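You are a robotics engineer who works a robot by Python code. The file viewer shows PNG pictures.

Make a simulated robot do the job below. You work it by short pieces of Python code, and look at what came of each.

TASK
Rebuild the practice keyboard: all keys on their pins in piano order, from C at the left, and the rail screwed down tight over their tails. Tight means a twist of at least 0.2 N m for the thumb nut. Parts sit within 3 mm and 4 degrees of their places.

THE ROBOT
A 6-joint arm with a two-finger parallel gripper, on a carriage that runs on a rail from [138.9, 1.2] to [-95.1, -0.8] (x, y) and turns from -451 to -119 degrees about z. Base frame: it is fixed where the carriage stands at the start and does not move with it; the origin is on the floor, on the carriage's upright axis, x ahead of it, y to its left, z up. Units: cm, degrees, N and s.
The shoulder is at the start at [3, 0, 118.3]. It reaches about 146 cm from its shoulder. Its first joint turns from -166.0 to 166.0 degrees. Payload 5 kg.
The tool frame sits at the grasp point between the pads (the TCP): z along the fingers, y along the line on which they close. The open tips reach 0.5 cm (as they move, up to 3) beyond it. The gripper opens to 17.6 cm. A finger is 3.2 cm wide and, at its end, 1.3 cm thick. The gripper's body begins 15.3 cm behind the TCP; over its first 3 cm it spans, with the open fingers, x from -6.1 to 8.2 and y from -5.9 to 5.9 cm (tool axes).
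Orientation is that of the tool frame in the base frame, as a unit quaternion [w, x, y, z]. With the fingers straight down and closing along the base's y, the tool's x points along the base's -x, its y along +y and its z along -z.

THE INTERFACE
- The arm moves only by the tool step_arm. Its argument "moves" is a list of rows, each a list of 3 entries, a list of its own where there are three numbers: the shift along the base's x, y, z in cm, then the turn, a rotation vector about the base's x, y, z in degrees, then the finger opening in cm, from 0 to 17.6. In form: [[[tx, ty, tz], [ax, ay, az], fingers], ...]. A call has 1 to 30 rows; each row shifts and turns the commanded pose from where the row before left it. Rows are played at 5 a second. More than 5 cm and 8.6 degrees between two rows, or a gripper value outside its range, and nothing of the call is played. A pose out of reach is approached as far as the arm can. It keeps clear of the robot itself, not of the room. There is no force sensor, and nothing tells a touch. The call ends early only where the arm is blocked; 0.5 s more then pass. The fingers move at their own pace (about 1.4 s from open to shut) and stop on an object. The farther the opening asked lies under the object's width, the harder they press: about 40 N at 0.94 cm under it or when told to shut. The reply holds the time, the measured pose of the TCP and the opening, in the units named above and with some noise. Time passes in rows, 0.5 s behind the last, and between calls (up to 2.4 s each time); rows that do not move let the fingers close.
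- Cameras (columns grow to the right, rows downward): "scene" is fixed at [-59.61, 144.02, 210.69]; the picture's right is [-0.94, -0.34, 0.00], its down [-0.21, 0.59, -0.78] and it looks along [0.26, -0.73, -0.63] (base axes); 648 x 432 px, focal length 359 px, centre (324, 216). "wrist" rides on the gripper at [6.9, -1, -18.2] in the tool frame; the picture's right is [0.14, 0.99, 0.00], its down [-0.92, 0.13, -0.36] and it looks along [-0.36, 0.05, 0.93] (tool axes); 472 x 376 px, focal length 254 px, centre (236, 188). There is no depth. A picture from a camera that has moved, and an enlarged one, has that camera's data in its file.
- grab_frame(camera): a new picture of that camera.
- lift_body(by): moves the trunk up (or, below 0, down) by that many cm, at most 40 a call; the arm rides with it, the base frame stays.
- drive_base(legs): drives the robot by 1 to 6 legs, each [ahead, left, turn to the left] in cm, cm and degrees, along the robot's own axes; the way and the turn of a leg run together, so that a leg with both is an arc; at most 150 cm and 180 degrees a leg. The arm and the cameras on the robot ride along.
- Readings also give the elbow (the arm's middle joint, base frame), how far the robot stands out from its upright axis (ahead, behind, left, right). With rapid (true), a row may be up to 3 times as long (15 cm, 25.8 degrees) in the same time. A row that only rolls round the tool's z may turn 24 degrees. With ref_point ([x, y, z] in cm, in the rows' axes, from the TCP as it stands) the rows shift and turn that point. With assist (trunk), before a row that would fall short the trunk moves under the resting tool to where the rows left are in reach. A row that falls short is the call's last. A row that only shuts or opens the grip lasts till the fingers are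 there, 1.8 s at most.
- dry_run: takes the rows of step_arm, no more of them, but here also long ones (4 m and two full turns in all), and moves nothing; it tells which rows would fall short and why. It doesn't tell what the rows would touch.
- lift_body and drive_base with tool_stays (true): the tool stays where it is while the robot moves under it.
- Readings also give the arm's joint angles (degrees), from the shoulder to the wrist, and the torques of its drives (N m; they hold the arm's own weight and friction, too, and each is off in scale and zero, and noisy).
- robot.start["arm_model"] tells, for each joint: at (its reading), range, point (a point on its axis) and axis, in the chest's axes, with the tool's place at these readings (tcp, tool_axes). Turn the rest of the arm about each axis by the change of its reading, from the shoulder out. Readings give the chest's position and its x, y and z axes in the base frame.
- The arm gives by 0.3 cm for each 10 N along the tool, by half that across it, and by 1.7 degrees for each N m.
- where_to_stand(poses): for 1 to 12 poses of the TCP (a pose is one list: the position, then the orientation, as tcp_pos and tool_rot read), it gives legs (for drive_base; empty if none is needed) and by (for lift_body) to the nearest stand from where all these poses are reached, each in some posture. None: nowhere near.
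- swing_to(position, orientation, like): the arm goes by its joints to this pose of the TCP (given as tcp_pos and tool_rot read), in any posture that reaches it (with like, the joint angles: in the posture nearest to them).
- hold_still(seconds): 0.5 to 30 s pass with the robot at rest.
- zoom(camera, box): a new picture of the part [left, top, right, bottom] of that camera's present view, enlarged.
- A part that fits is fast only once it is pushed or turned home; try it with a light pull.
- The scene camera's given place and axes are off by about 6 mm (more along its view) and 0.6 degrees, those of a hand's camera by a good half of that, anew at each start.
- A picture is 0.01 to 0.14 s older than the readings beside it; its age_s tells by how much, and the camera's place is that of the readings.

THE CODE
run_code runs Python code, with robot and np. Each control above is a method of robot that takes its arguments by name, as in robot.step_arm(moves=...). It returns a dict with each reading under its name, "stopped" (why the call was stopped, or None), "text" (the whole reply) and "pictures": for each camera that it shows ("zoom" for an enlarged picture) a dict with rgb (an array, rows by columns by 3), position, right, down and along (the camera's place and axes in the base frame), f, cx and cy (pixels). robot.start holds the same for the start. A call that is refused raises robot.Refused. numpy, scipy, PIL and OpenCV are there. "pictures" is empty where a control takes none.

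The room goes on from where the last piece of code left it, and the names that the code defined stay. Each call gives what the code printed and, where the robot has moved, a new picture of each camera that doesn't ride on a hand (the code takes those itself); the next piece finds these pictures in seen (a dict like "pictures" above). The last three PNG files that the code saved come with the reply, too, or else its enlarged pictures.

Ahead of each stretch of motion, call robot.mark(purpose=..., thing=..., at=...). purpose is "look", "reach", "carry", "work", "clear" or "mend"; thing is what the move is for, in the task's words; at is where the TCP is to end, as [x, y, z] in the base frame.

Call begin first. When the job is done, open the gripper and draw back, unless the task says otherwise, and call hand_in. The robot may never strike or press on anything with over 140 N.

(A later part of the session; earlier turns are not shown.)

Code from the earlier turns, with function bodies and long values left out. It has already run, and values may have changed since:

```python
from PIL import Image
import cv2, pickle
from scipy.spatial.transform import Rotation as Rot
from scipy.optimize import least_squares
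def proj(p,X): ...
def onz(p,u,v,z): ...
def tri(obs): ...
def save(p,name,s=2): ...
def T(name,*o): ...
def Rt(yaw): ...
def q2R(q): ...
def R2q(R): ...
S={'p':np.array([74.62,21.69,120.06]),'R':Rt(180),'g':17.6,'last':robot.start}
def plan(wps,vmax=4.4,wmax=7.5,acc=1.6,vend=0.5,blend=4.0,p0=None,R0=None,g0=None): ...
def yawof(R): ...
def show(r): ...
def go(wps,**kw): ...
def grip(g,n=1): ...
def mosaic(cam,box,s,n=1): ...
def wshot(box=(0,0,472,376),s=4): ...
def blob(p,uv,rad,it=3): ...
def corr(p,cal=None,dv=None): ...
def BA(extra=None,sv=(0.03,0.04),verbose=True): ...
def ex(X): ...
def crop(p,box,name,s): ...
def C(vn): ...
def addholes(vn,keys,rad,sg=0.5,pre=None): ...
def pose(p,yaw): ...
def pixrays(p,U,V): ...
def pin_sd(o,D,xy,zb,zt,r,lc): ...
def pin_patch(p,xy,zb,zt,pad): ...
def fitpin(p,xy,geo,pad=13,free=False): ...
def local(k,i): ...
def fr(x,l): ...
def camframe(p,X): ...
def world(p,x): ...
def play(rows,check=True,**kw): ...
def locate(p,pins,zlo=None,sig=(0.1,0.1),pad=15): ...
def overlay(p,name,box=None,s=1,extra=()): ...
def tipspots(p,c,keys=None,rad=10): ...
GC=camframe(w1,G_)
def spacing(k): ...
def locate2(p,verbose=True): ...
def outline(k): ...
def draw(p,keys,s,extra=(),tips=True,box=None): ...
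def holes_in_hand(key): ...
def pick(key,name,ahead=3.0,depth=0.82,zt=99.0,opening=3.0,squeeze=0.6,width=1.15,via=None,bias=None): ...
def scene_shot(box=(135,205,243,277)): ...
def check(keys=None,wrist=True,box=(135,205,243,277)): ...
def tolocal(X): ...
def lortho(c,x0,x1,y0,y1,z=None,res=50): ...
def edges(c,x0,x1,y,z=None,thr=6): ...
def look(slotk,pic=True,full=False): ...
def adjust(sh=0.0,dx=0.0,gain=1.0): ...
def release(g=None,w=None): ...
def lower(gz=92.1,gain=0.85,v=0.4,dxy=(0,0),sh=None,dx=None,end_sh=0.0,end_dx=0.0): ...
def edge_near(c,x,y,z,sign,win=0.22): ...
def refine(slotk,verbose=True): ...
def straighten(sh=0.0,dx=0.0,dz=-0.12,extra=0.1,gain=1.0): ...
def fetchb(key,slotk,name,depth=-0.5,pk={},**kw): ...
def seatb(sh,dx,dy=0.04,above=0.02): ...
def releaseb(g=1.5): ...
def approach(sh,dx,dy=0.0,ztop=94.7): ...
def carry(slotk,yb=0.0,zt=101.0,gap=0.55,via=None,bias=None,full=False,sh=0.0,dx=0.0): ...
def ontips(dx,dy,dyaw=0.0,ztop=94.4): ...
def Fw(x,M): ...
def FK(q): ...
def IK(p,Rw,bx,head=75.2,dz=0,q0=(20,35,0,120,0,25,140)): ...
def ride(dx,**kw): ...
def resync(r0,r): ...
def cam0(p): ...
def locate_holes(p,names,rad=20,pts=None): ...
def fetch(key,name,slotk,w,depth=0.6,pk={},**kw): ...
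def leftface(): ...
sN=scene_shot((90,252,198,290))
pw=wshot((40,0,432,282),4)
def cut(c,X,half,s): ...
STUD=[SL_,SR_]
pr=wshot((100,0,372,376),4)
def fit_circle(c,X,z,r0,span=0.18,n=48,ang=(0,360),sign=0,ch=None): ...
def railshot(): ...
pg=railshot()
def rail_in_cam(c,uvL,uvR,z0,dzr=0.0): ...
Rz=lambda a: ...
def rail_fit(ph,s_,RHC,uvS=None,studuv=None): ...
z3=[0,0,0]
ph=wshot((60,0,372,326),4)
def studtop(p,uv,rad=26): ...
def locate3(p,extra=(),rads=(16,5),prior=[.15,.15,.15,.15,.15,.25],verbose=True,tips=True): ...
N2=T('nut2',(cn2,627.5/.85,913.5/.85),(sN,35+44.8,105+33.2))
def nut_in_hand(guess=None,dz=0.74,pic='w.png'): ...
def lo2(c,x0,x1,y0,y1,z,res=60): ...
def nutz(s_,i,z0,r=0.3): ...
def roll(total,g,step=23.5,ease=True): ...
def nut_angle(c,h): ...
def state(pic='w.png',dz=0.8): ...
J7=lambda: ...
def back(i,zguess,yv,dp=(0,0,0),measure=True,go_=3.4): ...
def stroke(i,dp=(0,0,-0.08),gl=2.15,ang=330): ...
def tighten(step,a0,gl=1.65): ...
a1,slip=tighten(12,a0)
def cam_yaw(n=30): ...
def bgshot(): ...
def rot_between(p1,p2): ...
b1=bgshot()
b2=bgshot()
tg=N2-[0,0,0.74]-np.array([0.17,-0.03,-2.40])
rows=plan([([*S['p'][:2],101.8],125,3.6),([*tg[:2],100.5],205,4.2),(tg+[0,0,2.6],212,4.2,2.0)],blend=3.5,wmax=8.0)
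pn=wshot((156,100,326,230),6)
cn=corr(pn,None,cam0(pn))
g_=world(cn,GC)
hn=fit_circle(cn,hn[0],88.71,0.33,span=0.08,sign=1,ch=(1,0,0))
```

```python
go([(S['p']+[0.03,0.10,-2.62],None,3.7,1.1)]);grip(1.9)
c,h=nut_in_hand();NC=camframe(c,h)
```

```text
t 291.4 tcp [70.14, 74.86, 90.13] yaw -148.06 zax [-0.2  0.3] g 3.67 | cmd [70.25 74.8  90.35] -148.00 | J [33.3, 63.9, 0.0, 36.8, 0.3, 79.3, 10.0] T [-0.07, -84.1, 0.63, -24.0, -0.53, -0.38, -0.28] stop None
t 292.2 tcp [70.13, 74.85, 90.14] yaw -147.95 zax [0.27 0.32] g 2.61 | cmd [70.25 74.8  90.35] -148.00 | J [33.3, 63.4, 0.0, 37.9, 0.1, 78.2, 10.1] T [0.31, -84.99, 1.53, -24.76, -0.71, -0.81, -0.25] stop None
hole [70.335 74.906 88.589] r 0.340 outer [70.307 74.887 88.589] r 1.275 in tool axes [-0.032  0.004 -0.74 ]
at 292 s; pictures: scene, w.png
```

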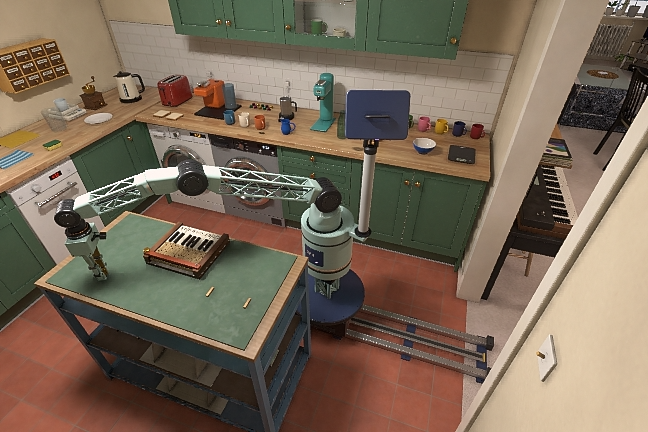

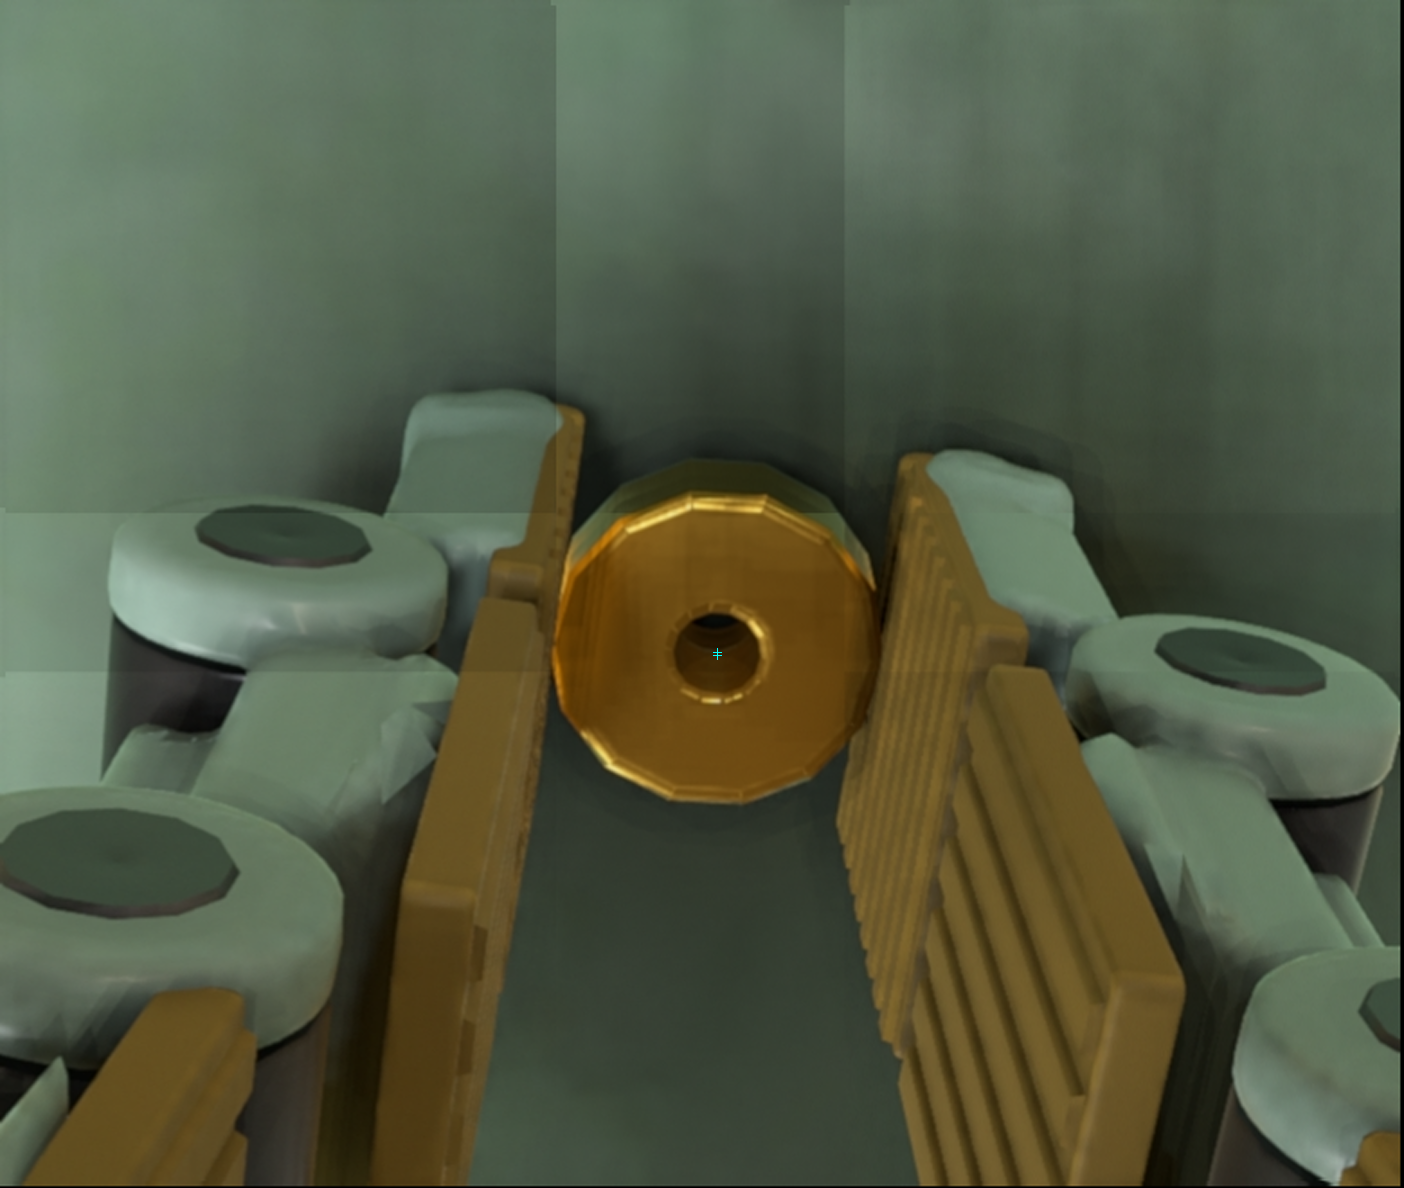

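```python
tg=np.r_[STUD[0][:2],95.22+0.45+1.5-0.74]-np.array([0.17,-0.01,-2.38])
robot.mark(purpose='carry',thing='second thumb nut',at=[float(x) for x in (tg-[0,0,1.4]).round(1)])
go([([*S['p'][:2],95.5],215,None),([54,68.5,102.3],258,None),([*tg[:2],102.3],317,None),(tg+[0,0,1.0],None,None,1.2),(tg,None,None,0.4)],blend=4,vend=0.3,vmax=4.2,wmax=8.0)
pn=wshot((100,0,472,282),4);cn=locate3(pn);Image.fromarray(draw(cn,[],1,extra=[world(cn,NC)]+STUD)).save('w.png')
s_=scene_shot((160,225,232,285));Image.fromarray(draw(s_,[],3.5,tips=False,extra=[world(cn,NC)]+STUD)).save('s.png')
print(world(cn,NC),STUD[0]-world(cn,NC))
z=world(cn,NC)[2];hs=fit_circle(s_,STUD[0],z,0.3,span=0.2,sign=1,ch=(1,0,0));print('scene',hs,STUD[0]-hs[0])
print(tri([(cn,*proj(cn,world(cn,NC))),(s_,*proj(s_,hs[0]))]))
```

```text
t 296.6 tcp [29.87, 59.59, 98.83] yaw -43.07 zax [-0.32  0.13] g 2.61 | cmd [30.12 59.54 98.81] -43.00 | J [20.2, 24.9, 0.0, 107.4, 0.4, 47.9, -82.1] T [1.19, -47.98, 2.47, -20.24, -0.58, -0.5, -0.57] stop None
locate3: tips [0.5 0.3 0.1 0.2 0.1 0.2 0.2 0.2 0.4 0.4 0.2 0.1 0.4 0.1 0.1 0.3] extra [] dv [ 0.161 -0.045  0.038 -0.008  0.003  0.022]
[30.17397482 59.55714906 97.32475347] [ 0.11138571 -0.02654631 -2.09482577]
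scene (array([30.20407582, 59.55979597, 97.32475347]), np.float64(0.3175509030499067), 0.017824772408631645) [ 0.08128472 -0.02919323 -2.09482577]
(array([30.1858028 , 59.5623355 , 97.33974625]), [0.011, 0.011])
at 297 s; pictures: scene, w.png, s.png
```

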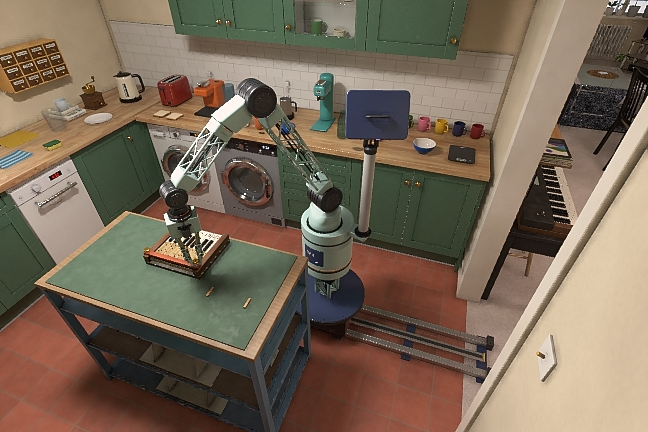

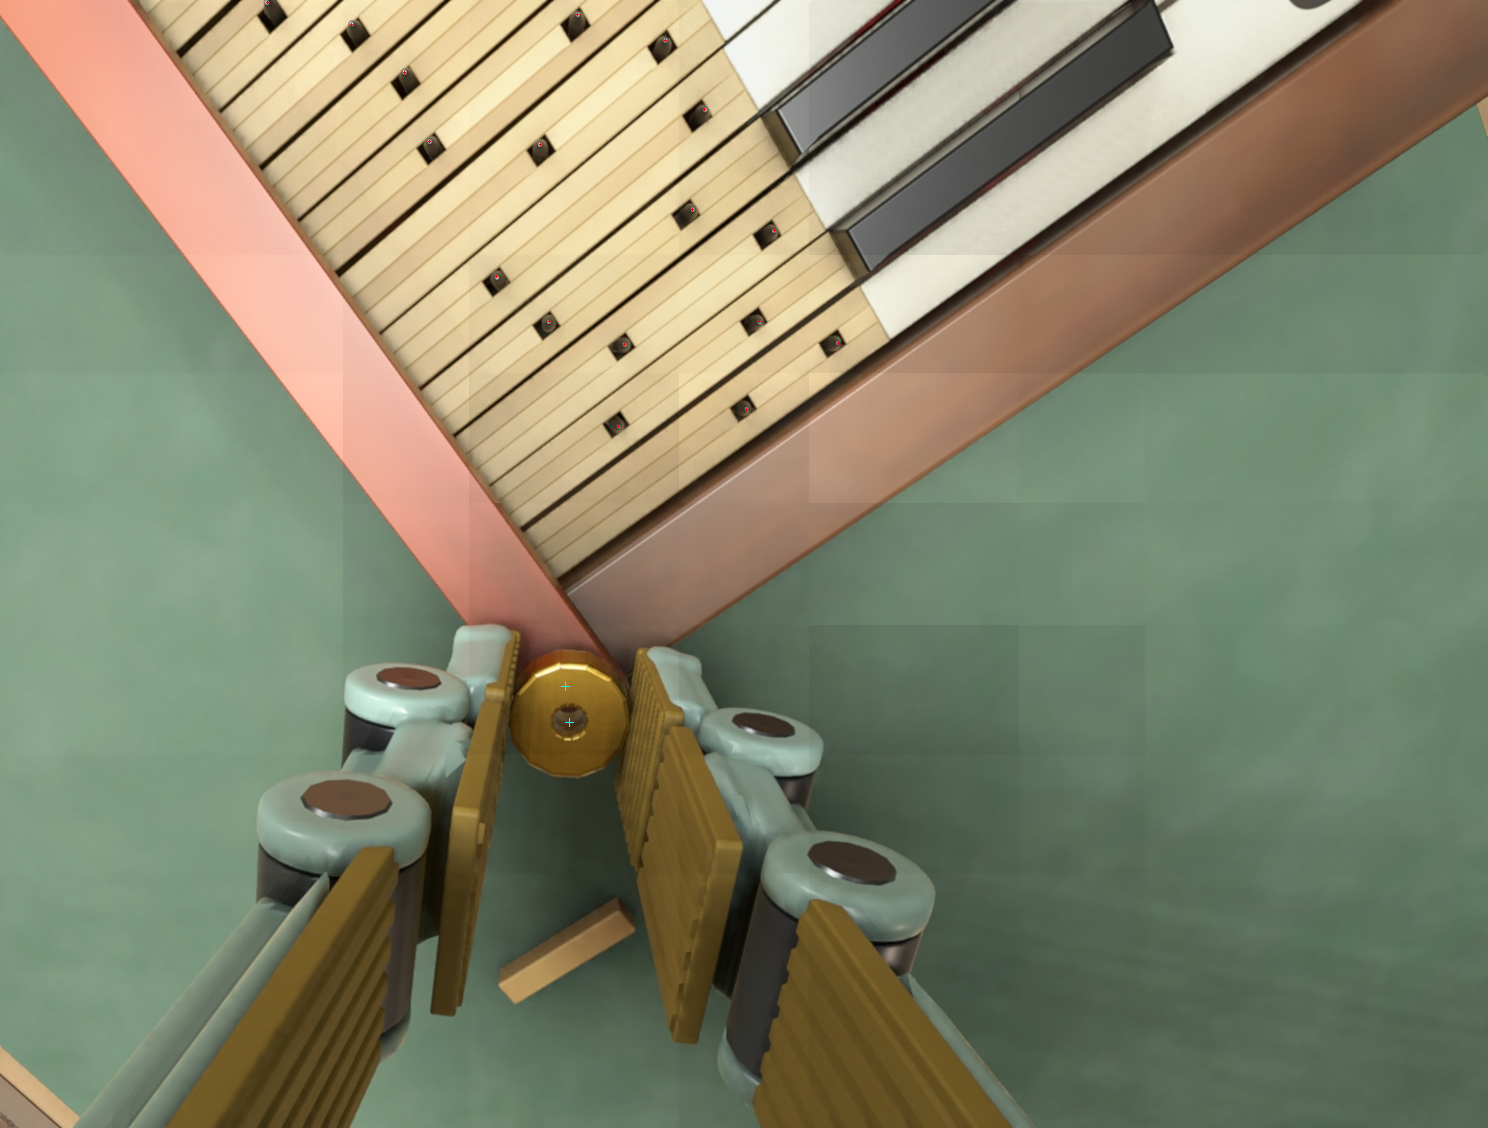

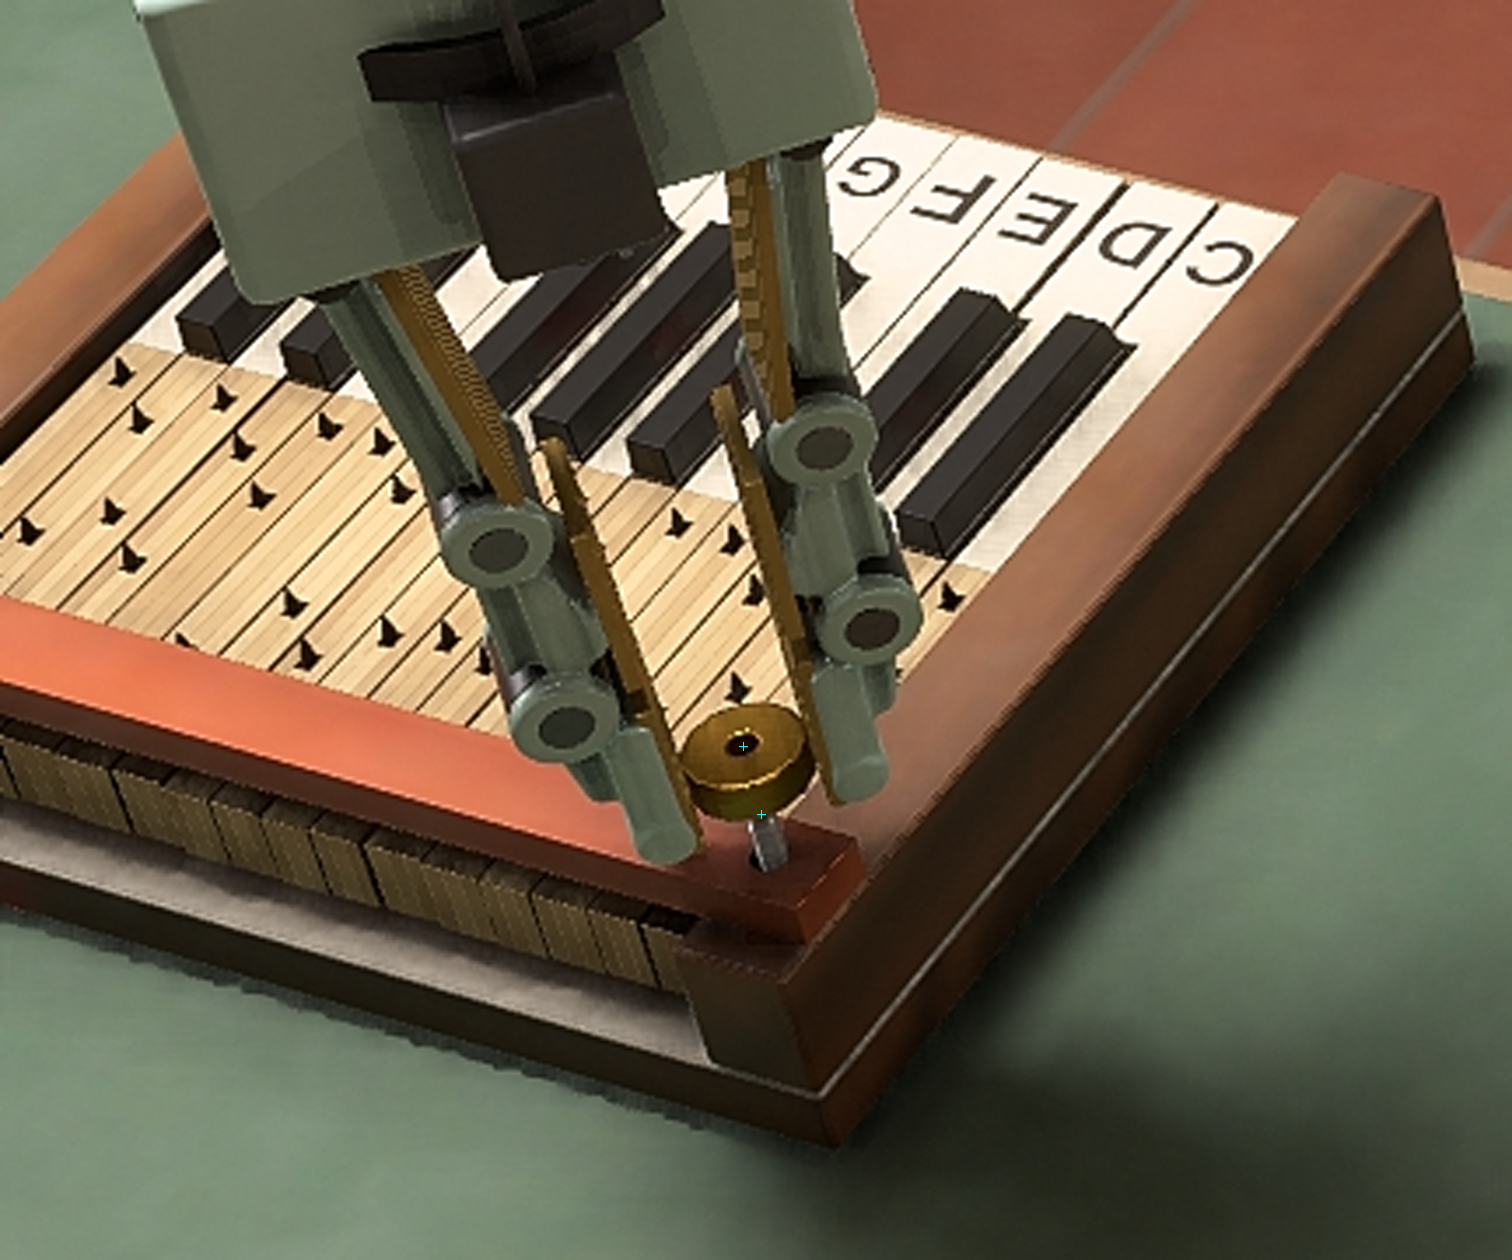

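```python
g=S['g']
play([[[0.05,-0.02,-0.1],z3,g],[[0.02,-0.01,-0.2],z3,g],[[0,0,-0.2],z3,g],[[0,0,-0.2],z3,g],[[0,0,-0.25],z3,g],[[0,0,-0.25],z3,g],[[0,0,-0.18],z3,g],[[0,0,-0.1],z3,g]])
s_=scene_shot((172,243,226,279));save(s_,'s.png',4.5);print(nutz(s_,0,95.95))
a0=state()
```

```text
t 298.3 tcp [30.05, 59.52, 97.45] yaw -43.07 zax [-0.32  0.13] g 2.61 | cmd [30.19 59.51 97.33] -43.00 | J [20.3, 25.6, 0.0, 108.1, 0.5, 46.4, -82.2] T [0.29, -46.4, 0.3, -19.57, -0.4, -0.7, -0.3] stop None
(np.float64(95.91), np.float64(0.15))
hole [30.219 59.5   95.964] r 0.383 outer [30.182 59.505 95.964] r 1.248 in tool axes [ 0.028 -0.007 -0.8  ]
  flats (np.float64(18.3), np.float64(0.51), np.float64(1.98))
at 298 s; pictures: scene, s.png, w.png
```

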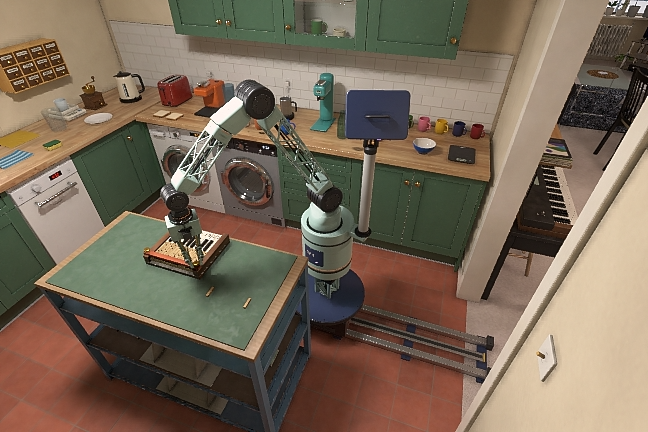

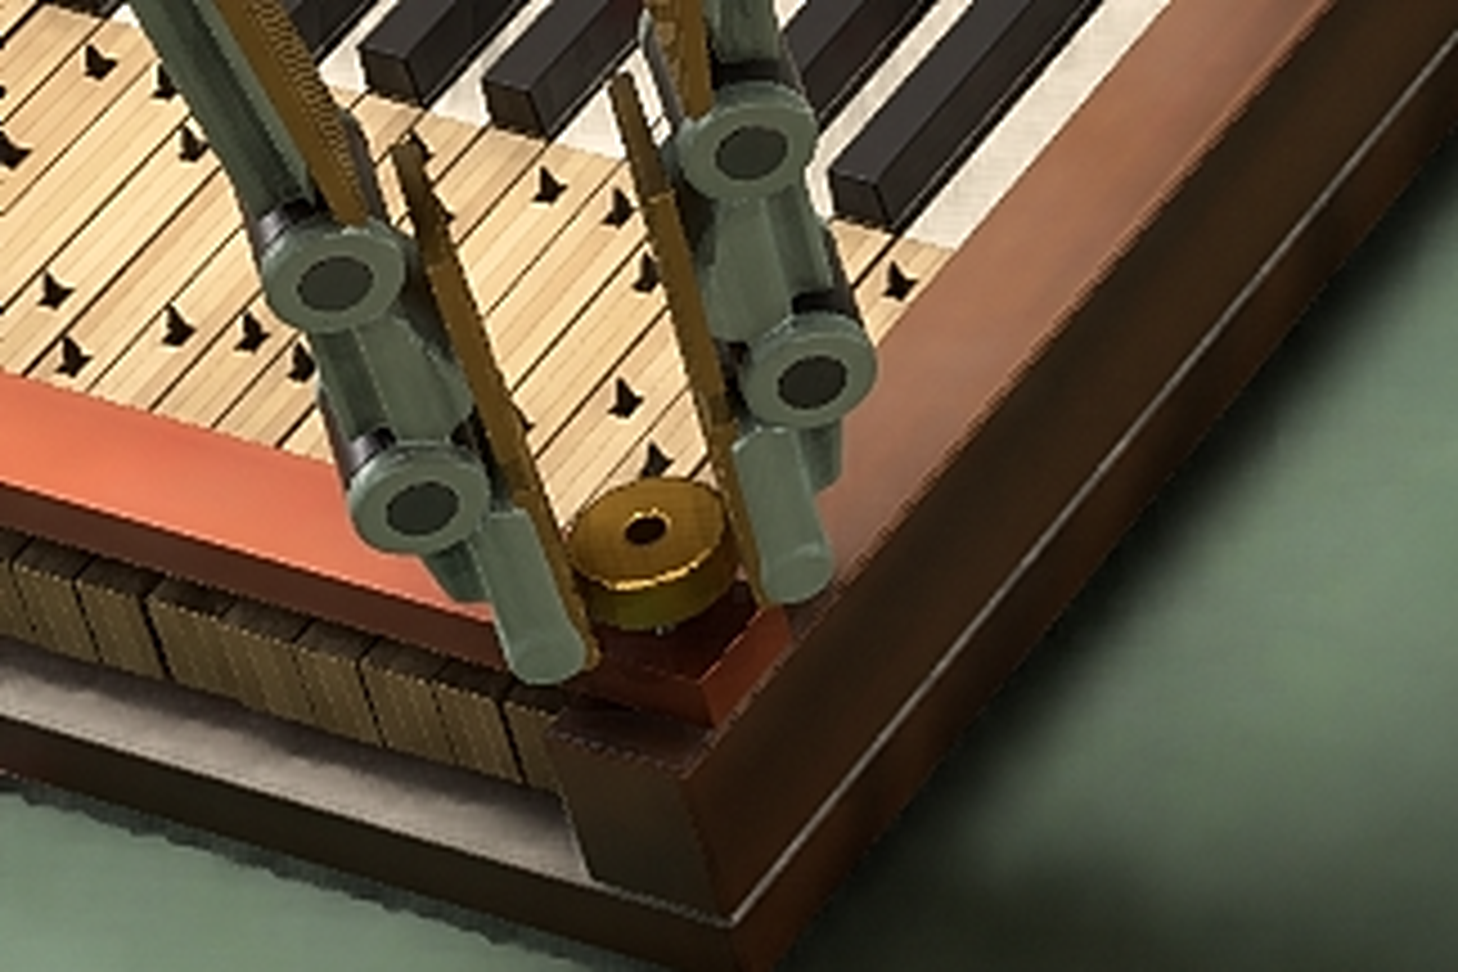

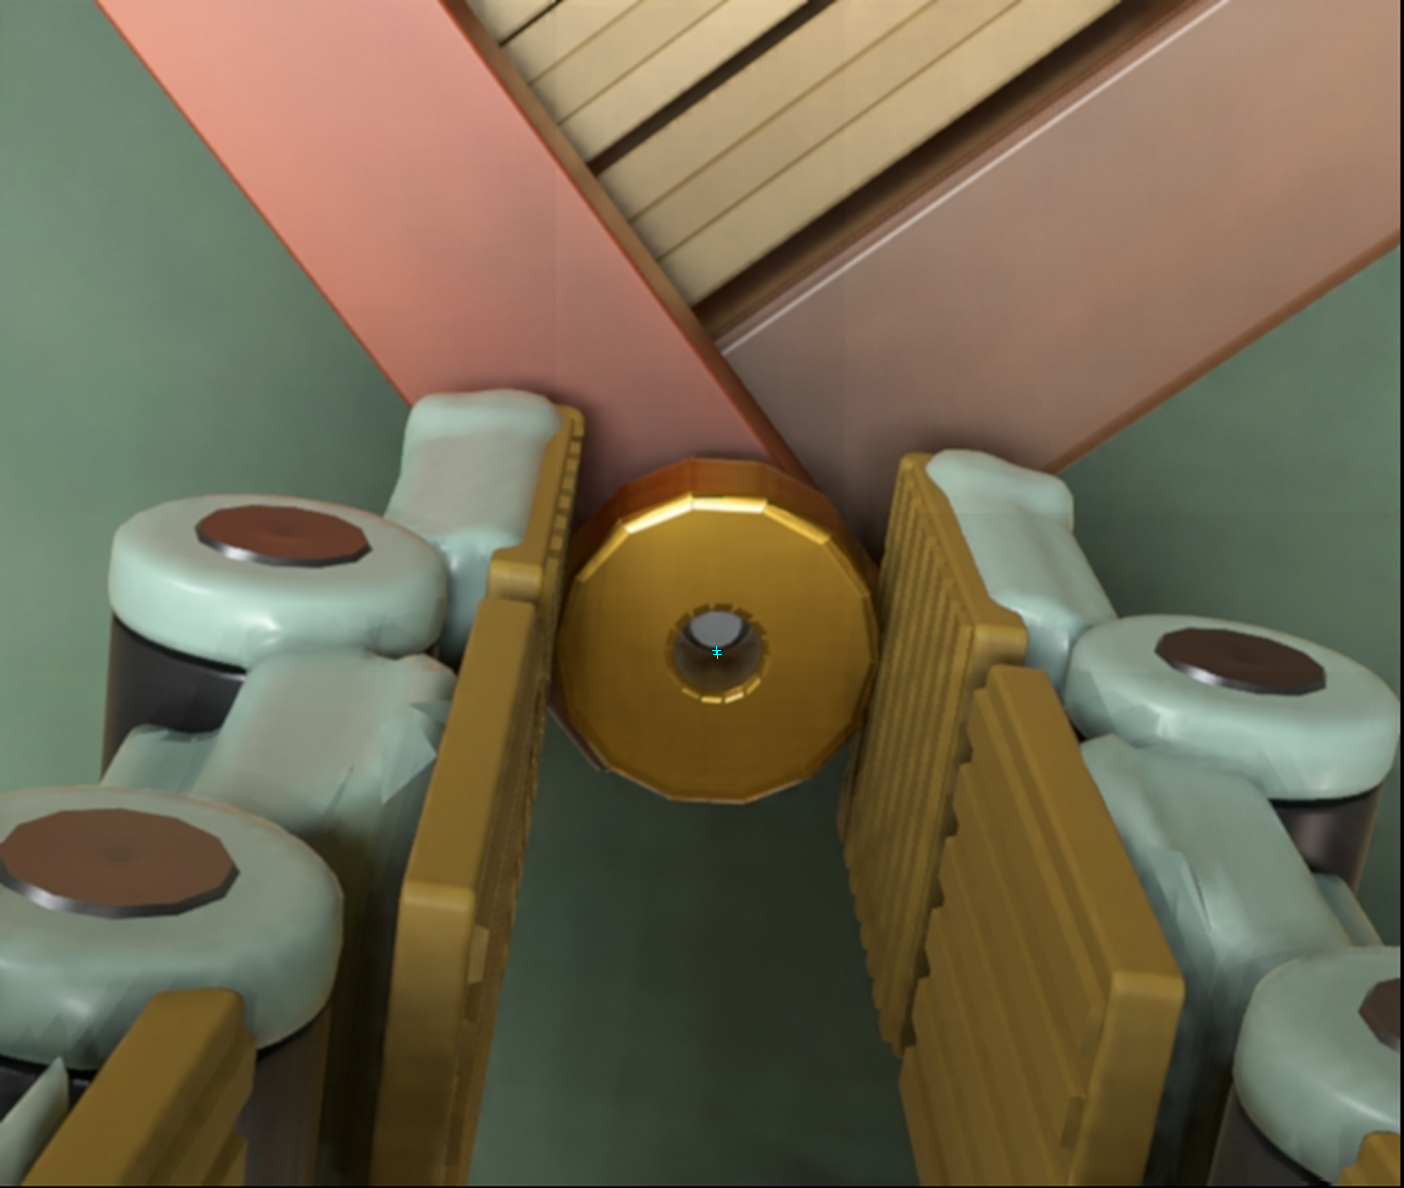

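```python
robot.mark(purpose='work',thing='second thumb nut',at=[float(x) for x in S['p'].round(1)])
play([[[0,0,-0.05],z3,g]]+roll(-247,g));a1=state(None)
grip(3.4);c1,h1_=nut_in_hand(pic=None,dz=0.88)
def back2(i,zguess,yv,dp=(0,0,0),go_=3.4):
    tot=J7()+165;a=(yv-yawof(S['R']))%360
    play(roll(a,go_));s_=scene_shot((120,225,174,261) if i else (172,243,226,279));save(s_,'s.png',4.5);print('nut top',nutz(s_,i,zguess));nut_in_hand(pic=None,dz=0.88)
    play(roll(tot-a,go_)+[[[float(x) for x in dp],z3,3.0]])
back2(0,95.85,317);grip(2.15);a0=state('a.png')
play(roll(-330,2.15));a1=state()
```

```text
t 301.9 tcp [29.97, 59.53, 97.37] yaw 70.05 zax [ 0.23 -0.53] g 2.61 | cmd [30.19 59.51 97.28] 70.00 | J [20.0, 25.7, 0.0, 108.1, -0.7, 46.5, 166.0] T [2.18, -47.57, 0.48, -22.14, -0.18, -2.24, -0.32] stop None
hole [30.18  59.531 95.869] r 0.299 outer [30.186 59.536 95.869] r 1.279 in tool axes [ 0.015 -0.005 -0.8  ]
  flats (np.float64(18.9), np.float64(0.56), np.float64(1.91))
t 302.4 tcp [30.1, 59.65, 97.18] yaw 70.05 zax [ 0.23 -0.53] g 3.38 | cmd [30.19 59.51 97.28] 70.00 | J [19.9, 25.8, 0.0, 108.0, -0.7, 46.5, 166.0] T [1.4, -50.26, 0.87, -19.83, -0.43, -0.61, -0.13] stop None
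hole [30.353 59.478 95.763] r 0.326 outer [30.328 59.506 95.763] r 1.273 in tool axes [-0.108  0.092 -0.879]
t 305.8 tcp [30.06, 59.59, 97.22] yaw -42.67 zax [-0.55 -0.15] g 3.38 | cmd [30.19 59.51 97.28] -43.00 | J [20.4, 25.9, 0.0, 107.9, 0.5, 46.7, -82.6] T [-0.02, -48.59, 1.14, -20.78, -0.75, -0.35, -0.39] stop None
nut top (np.float64(95.87), np.float64(0.12))
hole [30.176 59.54  95.798] r 0.378 outer [30.144 59.554 95.798] r 1.259 in tool axes [-0.02   0.057 -0.879]
t 307.6 tcp [30.05, 59.44, 97.22] yaw 41.33 zax [ 0.09 -0.58] g 2.99 | cmd [30.19 59.51 97.28] 41.00 | J [20.0, 25.8, 0.0, 108.0, -0.6, 46.6, -165.5] T [0.94, -47.28, 0.45, -19.2, -0.51, -0.61, -0.28] stop None
t 308.2 tcp [30.01, 59.48, 97.21] yaw 40.96 zax [ 0.13 -0.68] g 2.56 | cmd [30.19 59.51 97.28] 41.00 | J [20.0, 25.8, 0.0, 108.0, -0.5, 46.5, -165.3] T [0.24, -49.25, 0.4, -18.92, -0.91, -0.31, -0.26] stop None
hole [30.125 59.352 95.704] r 0.371 outer [30.126 59.35  95.704] r 1.261 in tool axes [-0.156  0.012 -0.799]
  flats (np.float64(23.4), np.float64(0.98), np.float64(2.02))
t 312.5 tcp [30.06, 59.57, 97.12] yaw 71.03 zax [ 0.2  -0.28] g 2.56 | cmd [30.19 59.51 97.28] 71.00 | J [20.1, 25.8, 0.0, 108.2, -0.3, 46.1, 164.5] T [1.54, -50.93, 1.31, -19.82, -0.66, -1.11, -0.8] stop None
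hole [30.262 59.564 95.64 ] r 0.330 outer [30.235 59.46  95.64 ] r 1.289 in tool axes [ 0.001 -0.001 -0.8  ]
  flats (np.float64(0.9), np.float64(0.87), np.float64(1.7))
at 312 s; pictures: scene, s.png, a.png, w.png
```

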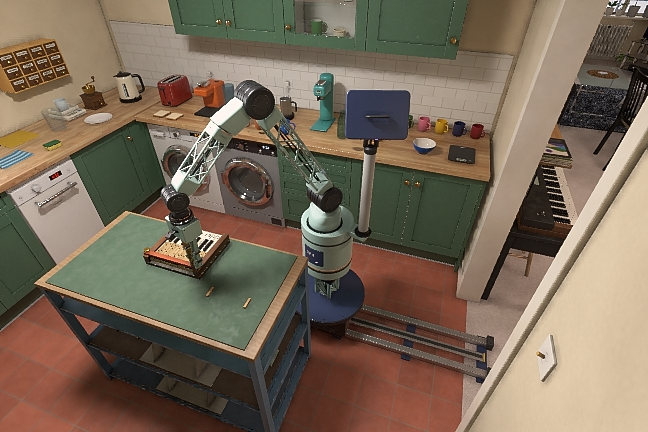

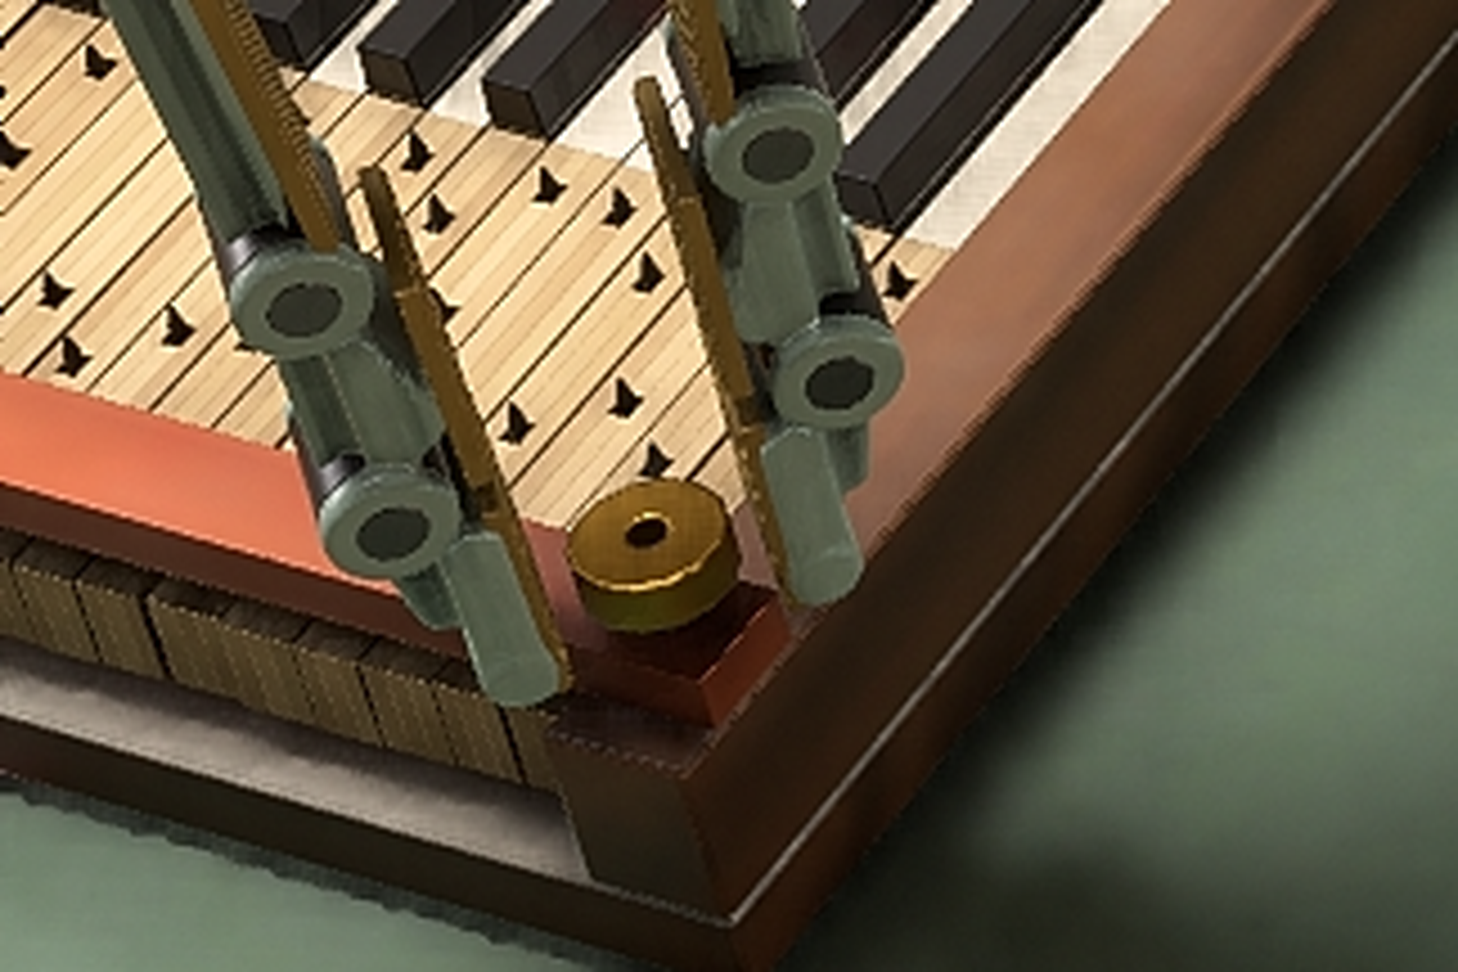

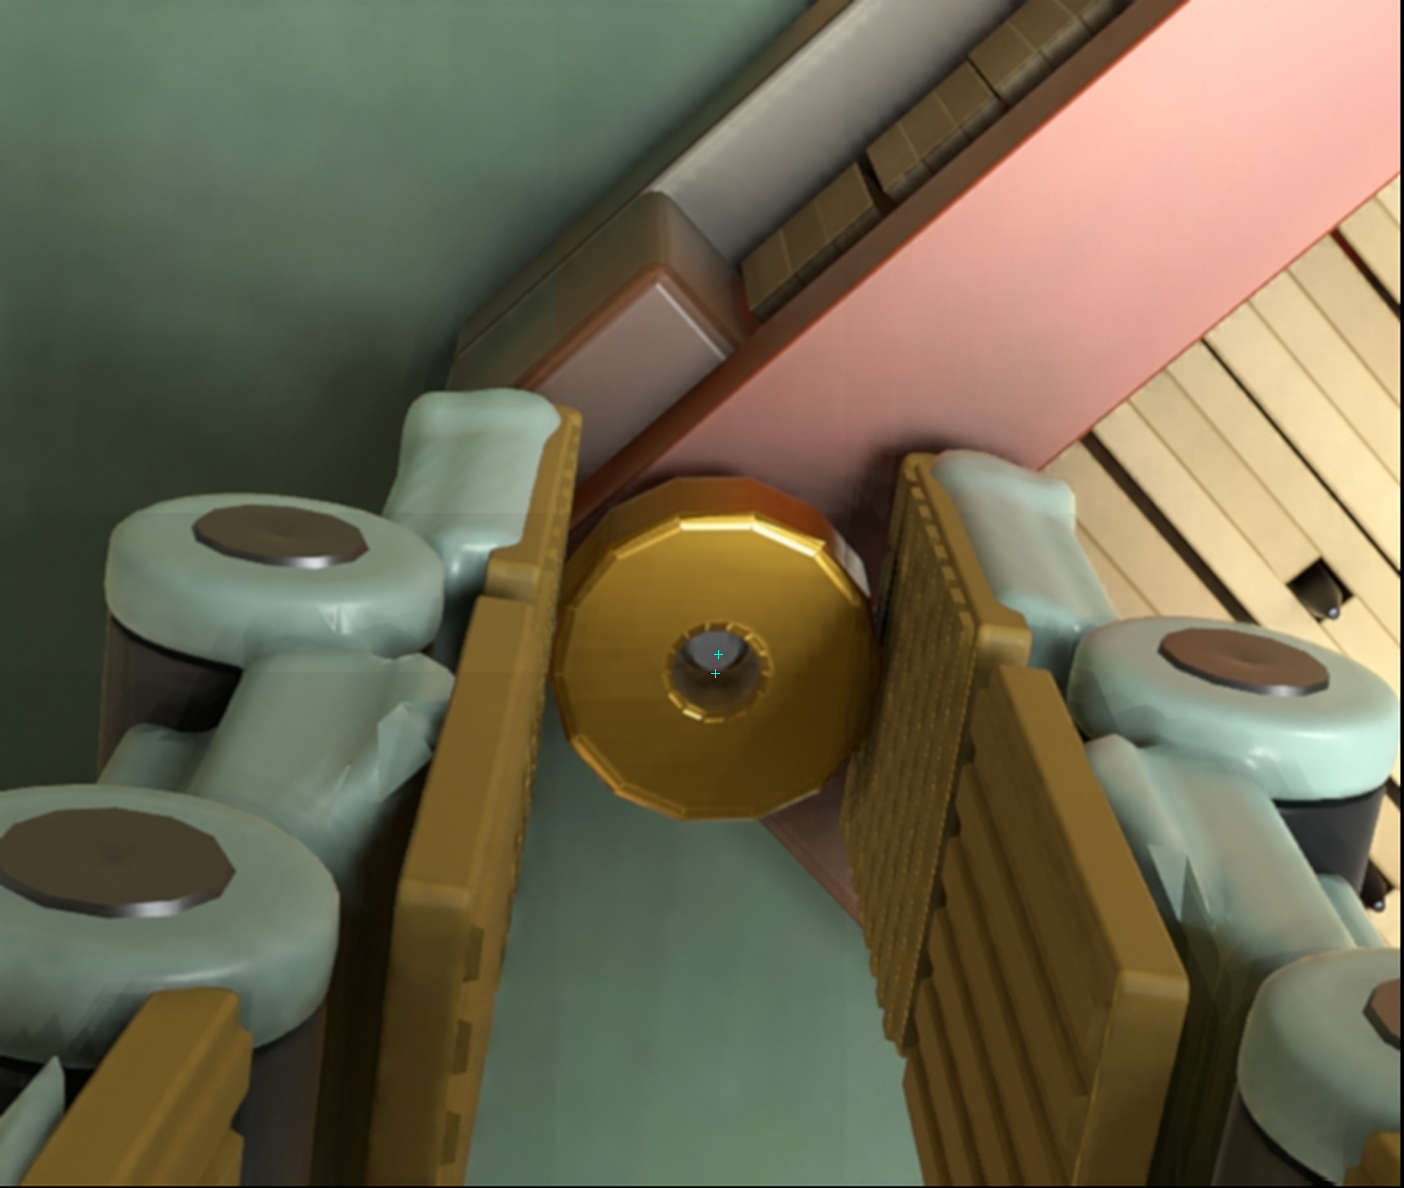

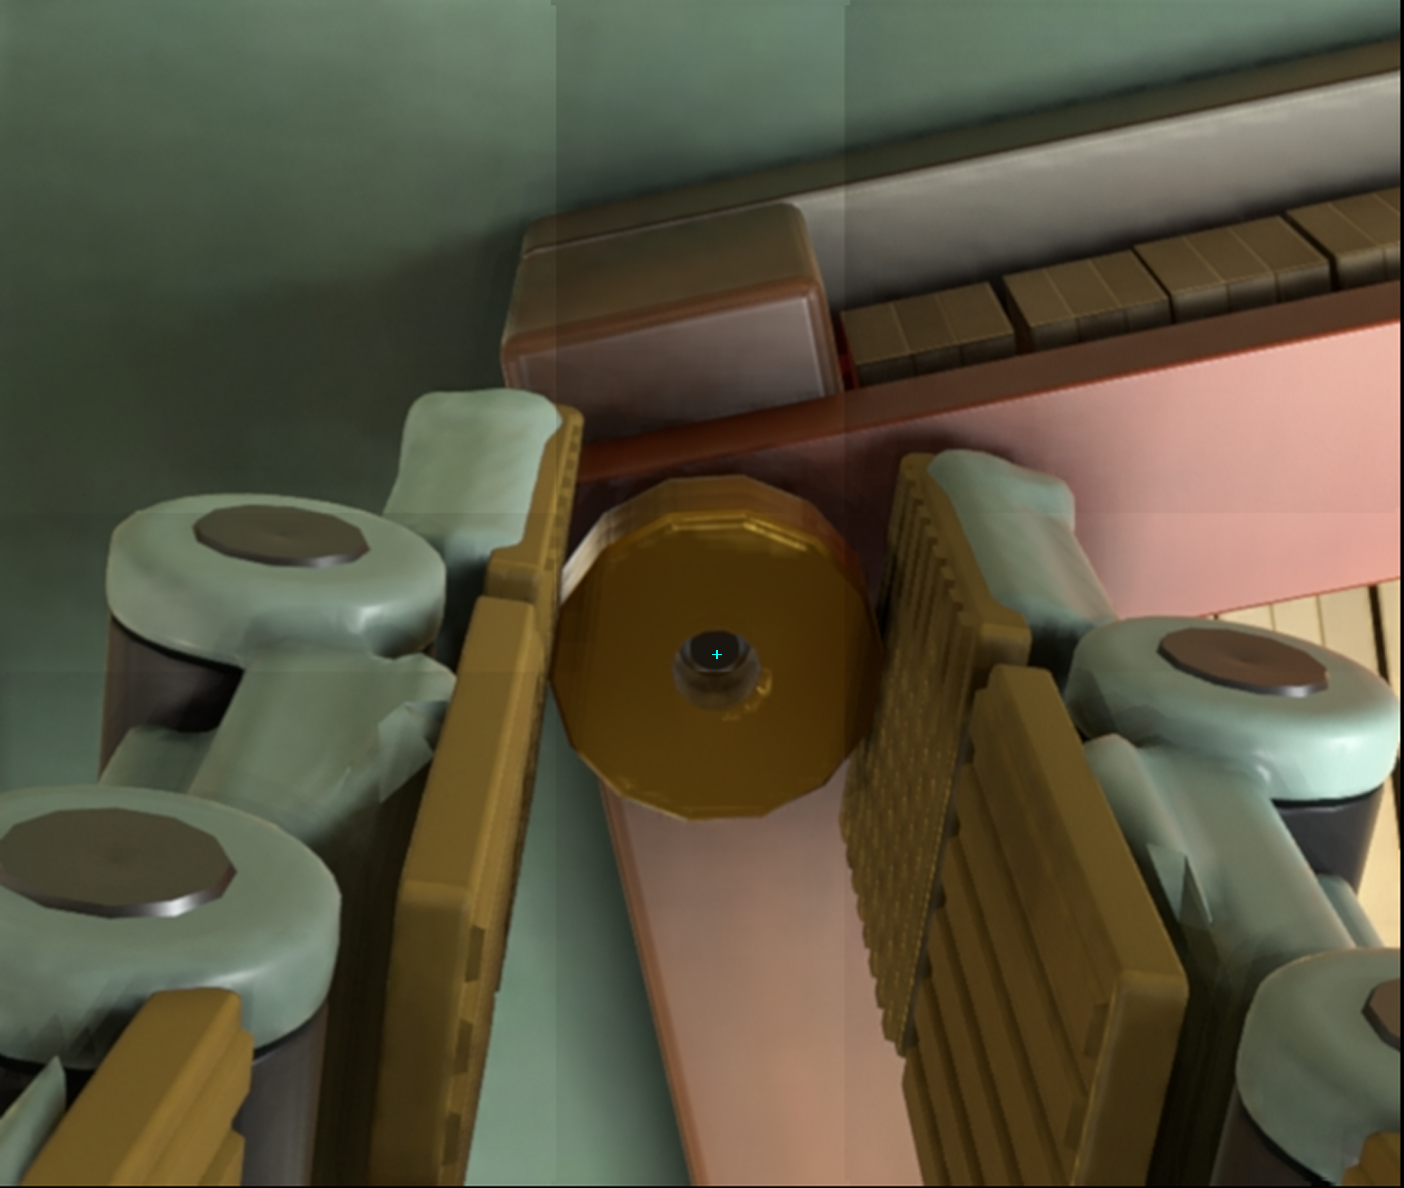

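```python
slip,tq=stroke(0,dp=(-0.03,-0.05,-0.06))
if abs(slip)<6:
    slip,tq=stroke(0,dp=(0,0,-0.08))
if abs(slip)<6:
    grip(3.4);back2(0,95.6,317,dp=(0,0,-0.05))
```

```text
t 313.1 tcp [30.05, 59.57, 97.13] yaw 70.87 zax [ 0.36 -0.31] g 3.38 | cmd [30.19 59.51 97.28] 71.00 | J [20.0, 25.8, 0.0, 108.3, -0.5, 46.0, 164.8] T [0.52, -47.47, 1.77, -20.85, -0.64, -0.44, -0.16] stop None
t 317.9 tcp [30.09, 59.54, 97.1] yaw 41.11 zax [ 0.13 -0.68] g 3.01 | cmd [30.16 59.46 97.22] 40.80 | J [20.0, 25.9, 0.0, 108.0, -0.7, 46.6, -165.2] T [-0.03, -48.8, 1.36, -20.69, -0.54, -0.5, -0.42] stop None
t 318.7 tcp [30.07, 59.57, 97.09] yaw 40.49 zax [ 0.02 -0.72] g 2.6 | cmd [30.16 59.46 97.22] 40.80 | J [20.0, 25.9, 0.0, 108.0, -0.6, 46.6, -164.8] T [1.85, -49.1, 1.8, -19.17, -1.02, -0.5, -0.14] stop None
hole [30.168 59.41  95.618] r 0.368 outer [30.173 59.419 95.618] r 1.263 in tool axes [-0.164  0.018 -0.799]
  flats (np.float64(4.5), np.float64(1.02), np.float64(2.19))
t 323.1 tcp [30.03, 59.67, 97.0] yaw 70.53 zax [ 0.13 -0.19] g 2.6 | cmd [30.16 59.46 97.22] 70.80 | J [20.0, 25.8, 0.0, 108.4, -0.4, 45.9, 164.9] T [-0.64, -52.01, 0.25, -20.49, -0.39, 0.29, -0.42] stop None
hole [30.205 59.569 95.499] r 0.275 outer [30.206 59.547 95.499] r 1.290 in tool axes [-0.087  0.001 -0.8  ]
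  flats (np.float64(4.1), np.float64(0.48), np.float64(1.95))
== slip -0.4  j7 torque -0.42
t 323.9 tcp [30.07, 59.53, 97.28] yaw 70.53 zax [ 0.13 -0.19] g 3.4 | cmd [30.16 59.46 97.22] 70.80 | J [20.1, 25.7, 0.0, 108.3, -0.4, 46.1, 164.9] T [2.6, -49.18, -0.03, -22.03, -0.62, -0.52, -0.4] stop None
t 328.8 tcp [30.02, 59.66, 96.95] yaw 40.96 zax [ 0.13 -0.68] g 3.05 | cmd [30.16 59.46 97.14] 40.70 | J [20.0, 26.0, 0.0, 108.1, -0.5, 46.4, -165.2] T [1.13, -47.77, 2.49, -18.76, -0.5, -0.21, -0.27] stop None
t 329.5 tcp [29.99, 59.67, 96.96] yaw 40.96 zax [ 0.13 -0.68] g 2.62 | cmd [30.16 59.46 97.14] 40.70 | J [20.0, 26.0, 0.0, 108.1, -0.6, 46.4, -165.1] T [2.4, -48.6, 0.57, -18.53, -0.82, -0.44, -0.06] stop None
hole [30.128 59.535 95.473] r 0.368 outer [30.14  59.535 95.473] r 1.269 in tool axes [-0.11   0.011 -0.799]
  flats (np.float64(7.6), np.float64(1.19), np.float64(2.11))
t 334.3 tcp [29.97, 59.58, 97.07] yaw 70.53 zax [ 0.17 -0.44] g 2.62 | cmd [30.16 59.46 97.14] 70.70 | J [20.0, 25.9, 0.0, 108.3, -0.5, 46.0, 165.2] T [0.84, -52.39, 0.41, -22.79, -0.71, -0.64, -0.36] stop None
hole [30.201 59.465 95.558] r 0.325 outer [30.187 59.511 95.558] r 1.283 in tool axes [-0.101  0.025 -0.799]
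  flats (np.float64(8.2), np.float64(0.6), np.float64(1.7))
== slip 0.6  j7 torque -0.36
t 335.9 tcp [30.01, 59.47, 97.14] yaw 70.53 zax [ 0.17 -0.44] g 3.38 | cmd [30.16 59.46 97.14] 70.70 | J [20.0, 25.8, 0.0, 108.3, -0.5, 46.2, 165.2] T [0.89, -48.98, 0.45, -20.99, -0.64, -0.48, -0.3] stop None
t 339.2 tcp [30.02, 59.57, 97.15] yaw -42.82 zax [-0.3  -0.13] g 3.38 | cmd [30.16 59.46 97.14] -43.00 | J [20.3, 25.8, 0.0, 108.3, 0.3, 46.3, -82.3] T [-0.34, -48.56, -0.2, -20.48, -0.45, -0.37, -0.32] stop None
nut top (np.float64(95.58), np.float64(0.38))
hole [30.251 59.621 95.758] r 0.365 outer [30.193 59.642 95.758] r 1.244 in tool axes [ 0.002 -0.112 -0.881]
t 341.2 tcp [29.97, 59.47, 97.09] yaw 41.11 zax [ 0.12 -0.32] g 2.99 | cmd [30.16 59.46 97.09] 40.90 | J [20.0, 25.9, 0.0, 108.3, -0.5, 46.1, -165.4] T [0.63, -48.96, -1.1, -19.93, -0.71, -0.63, -0.31] stop None
at 341 s; pictures: scene, a.png, w.png, s.png
```

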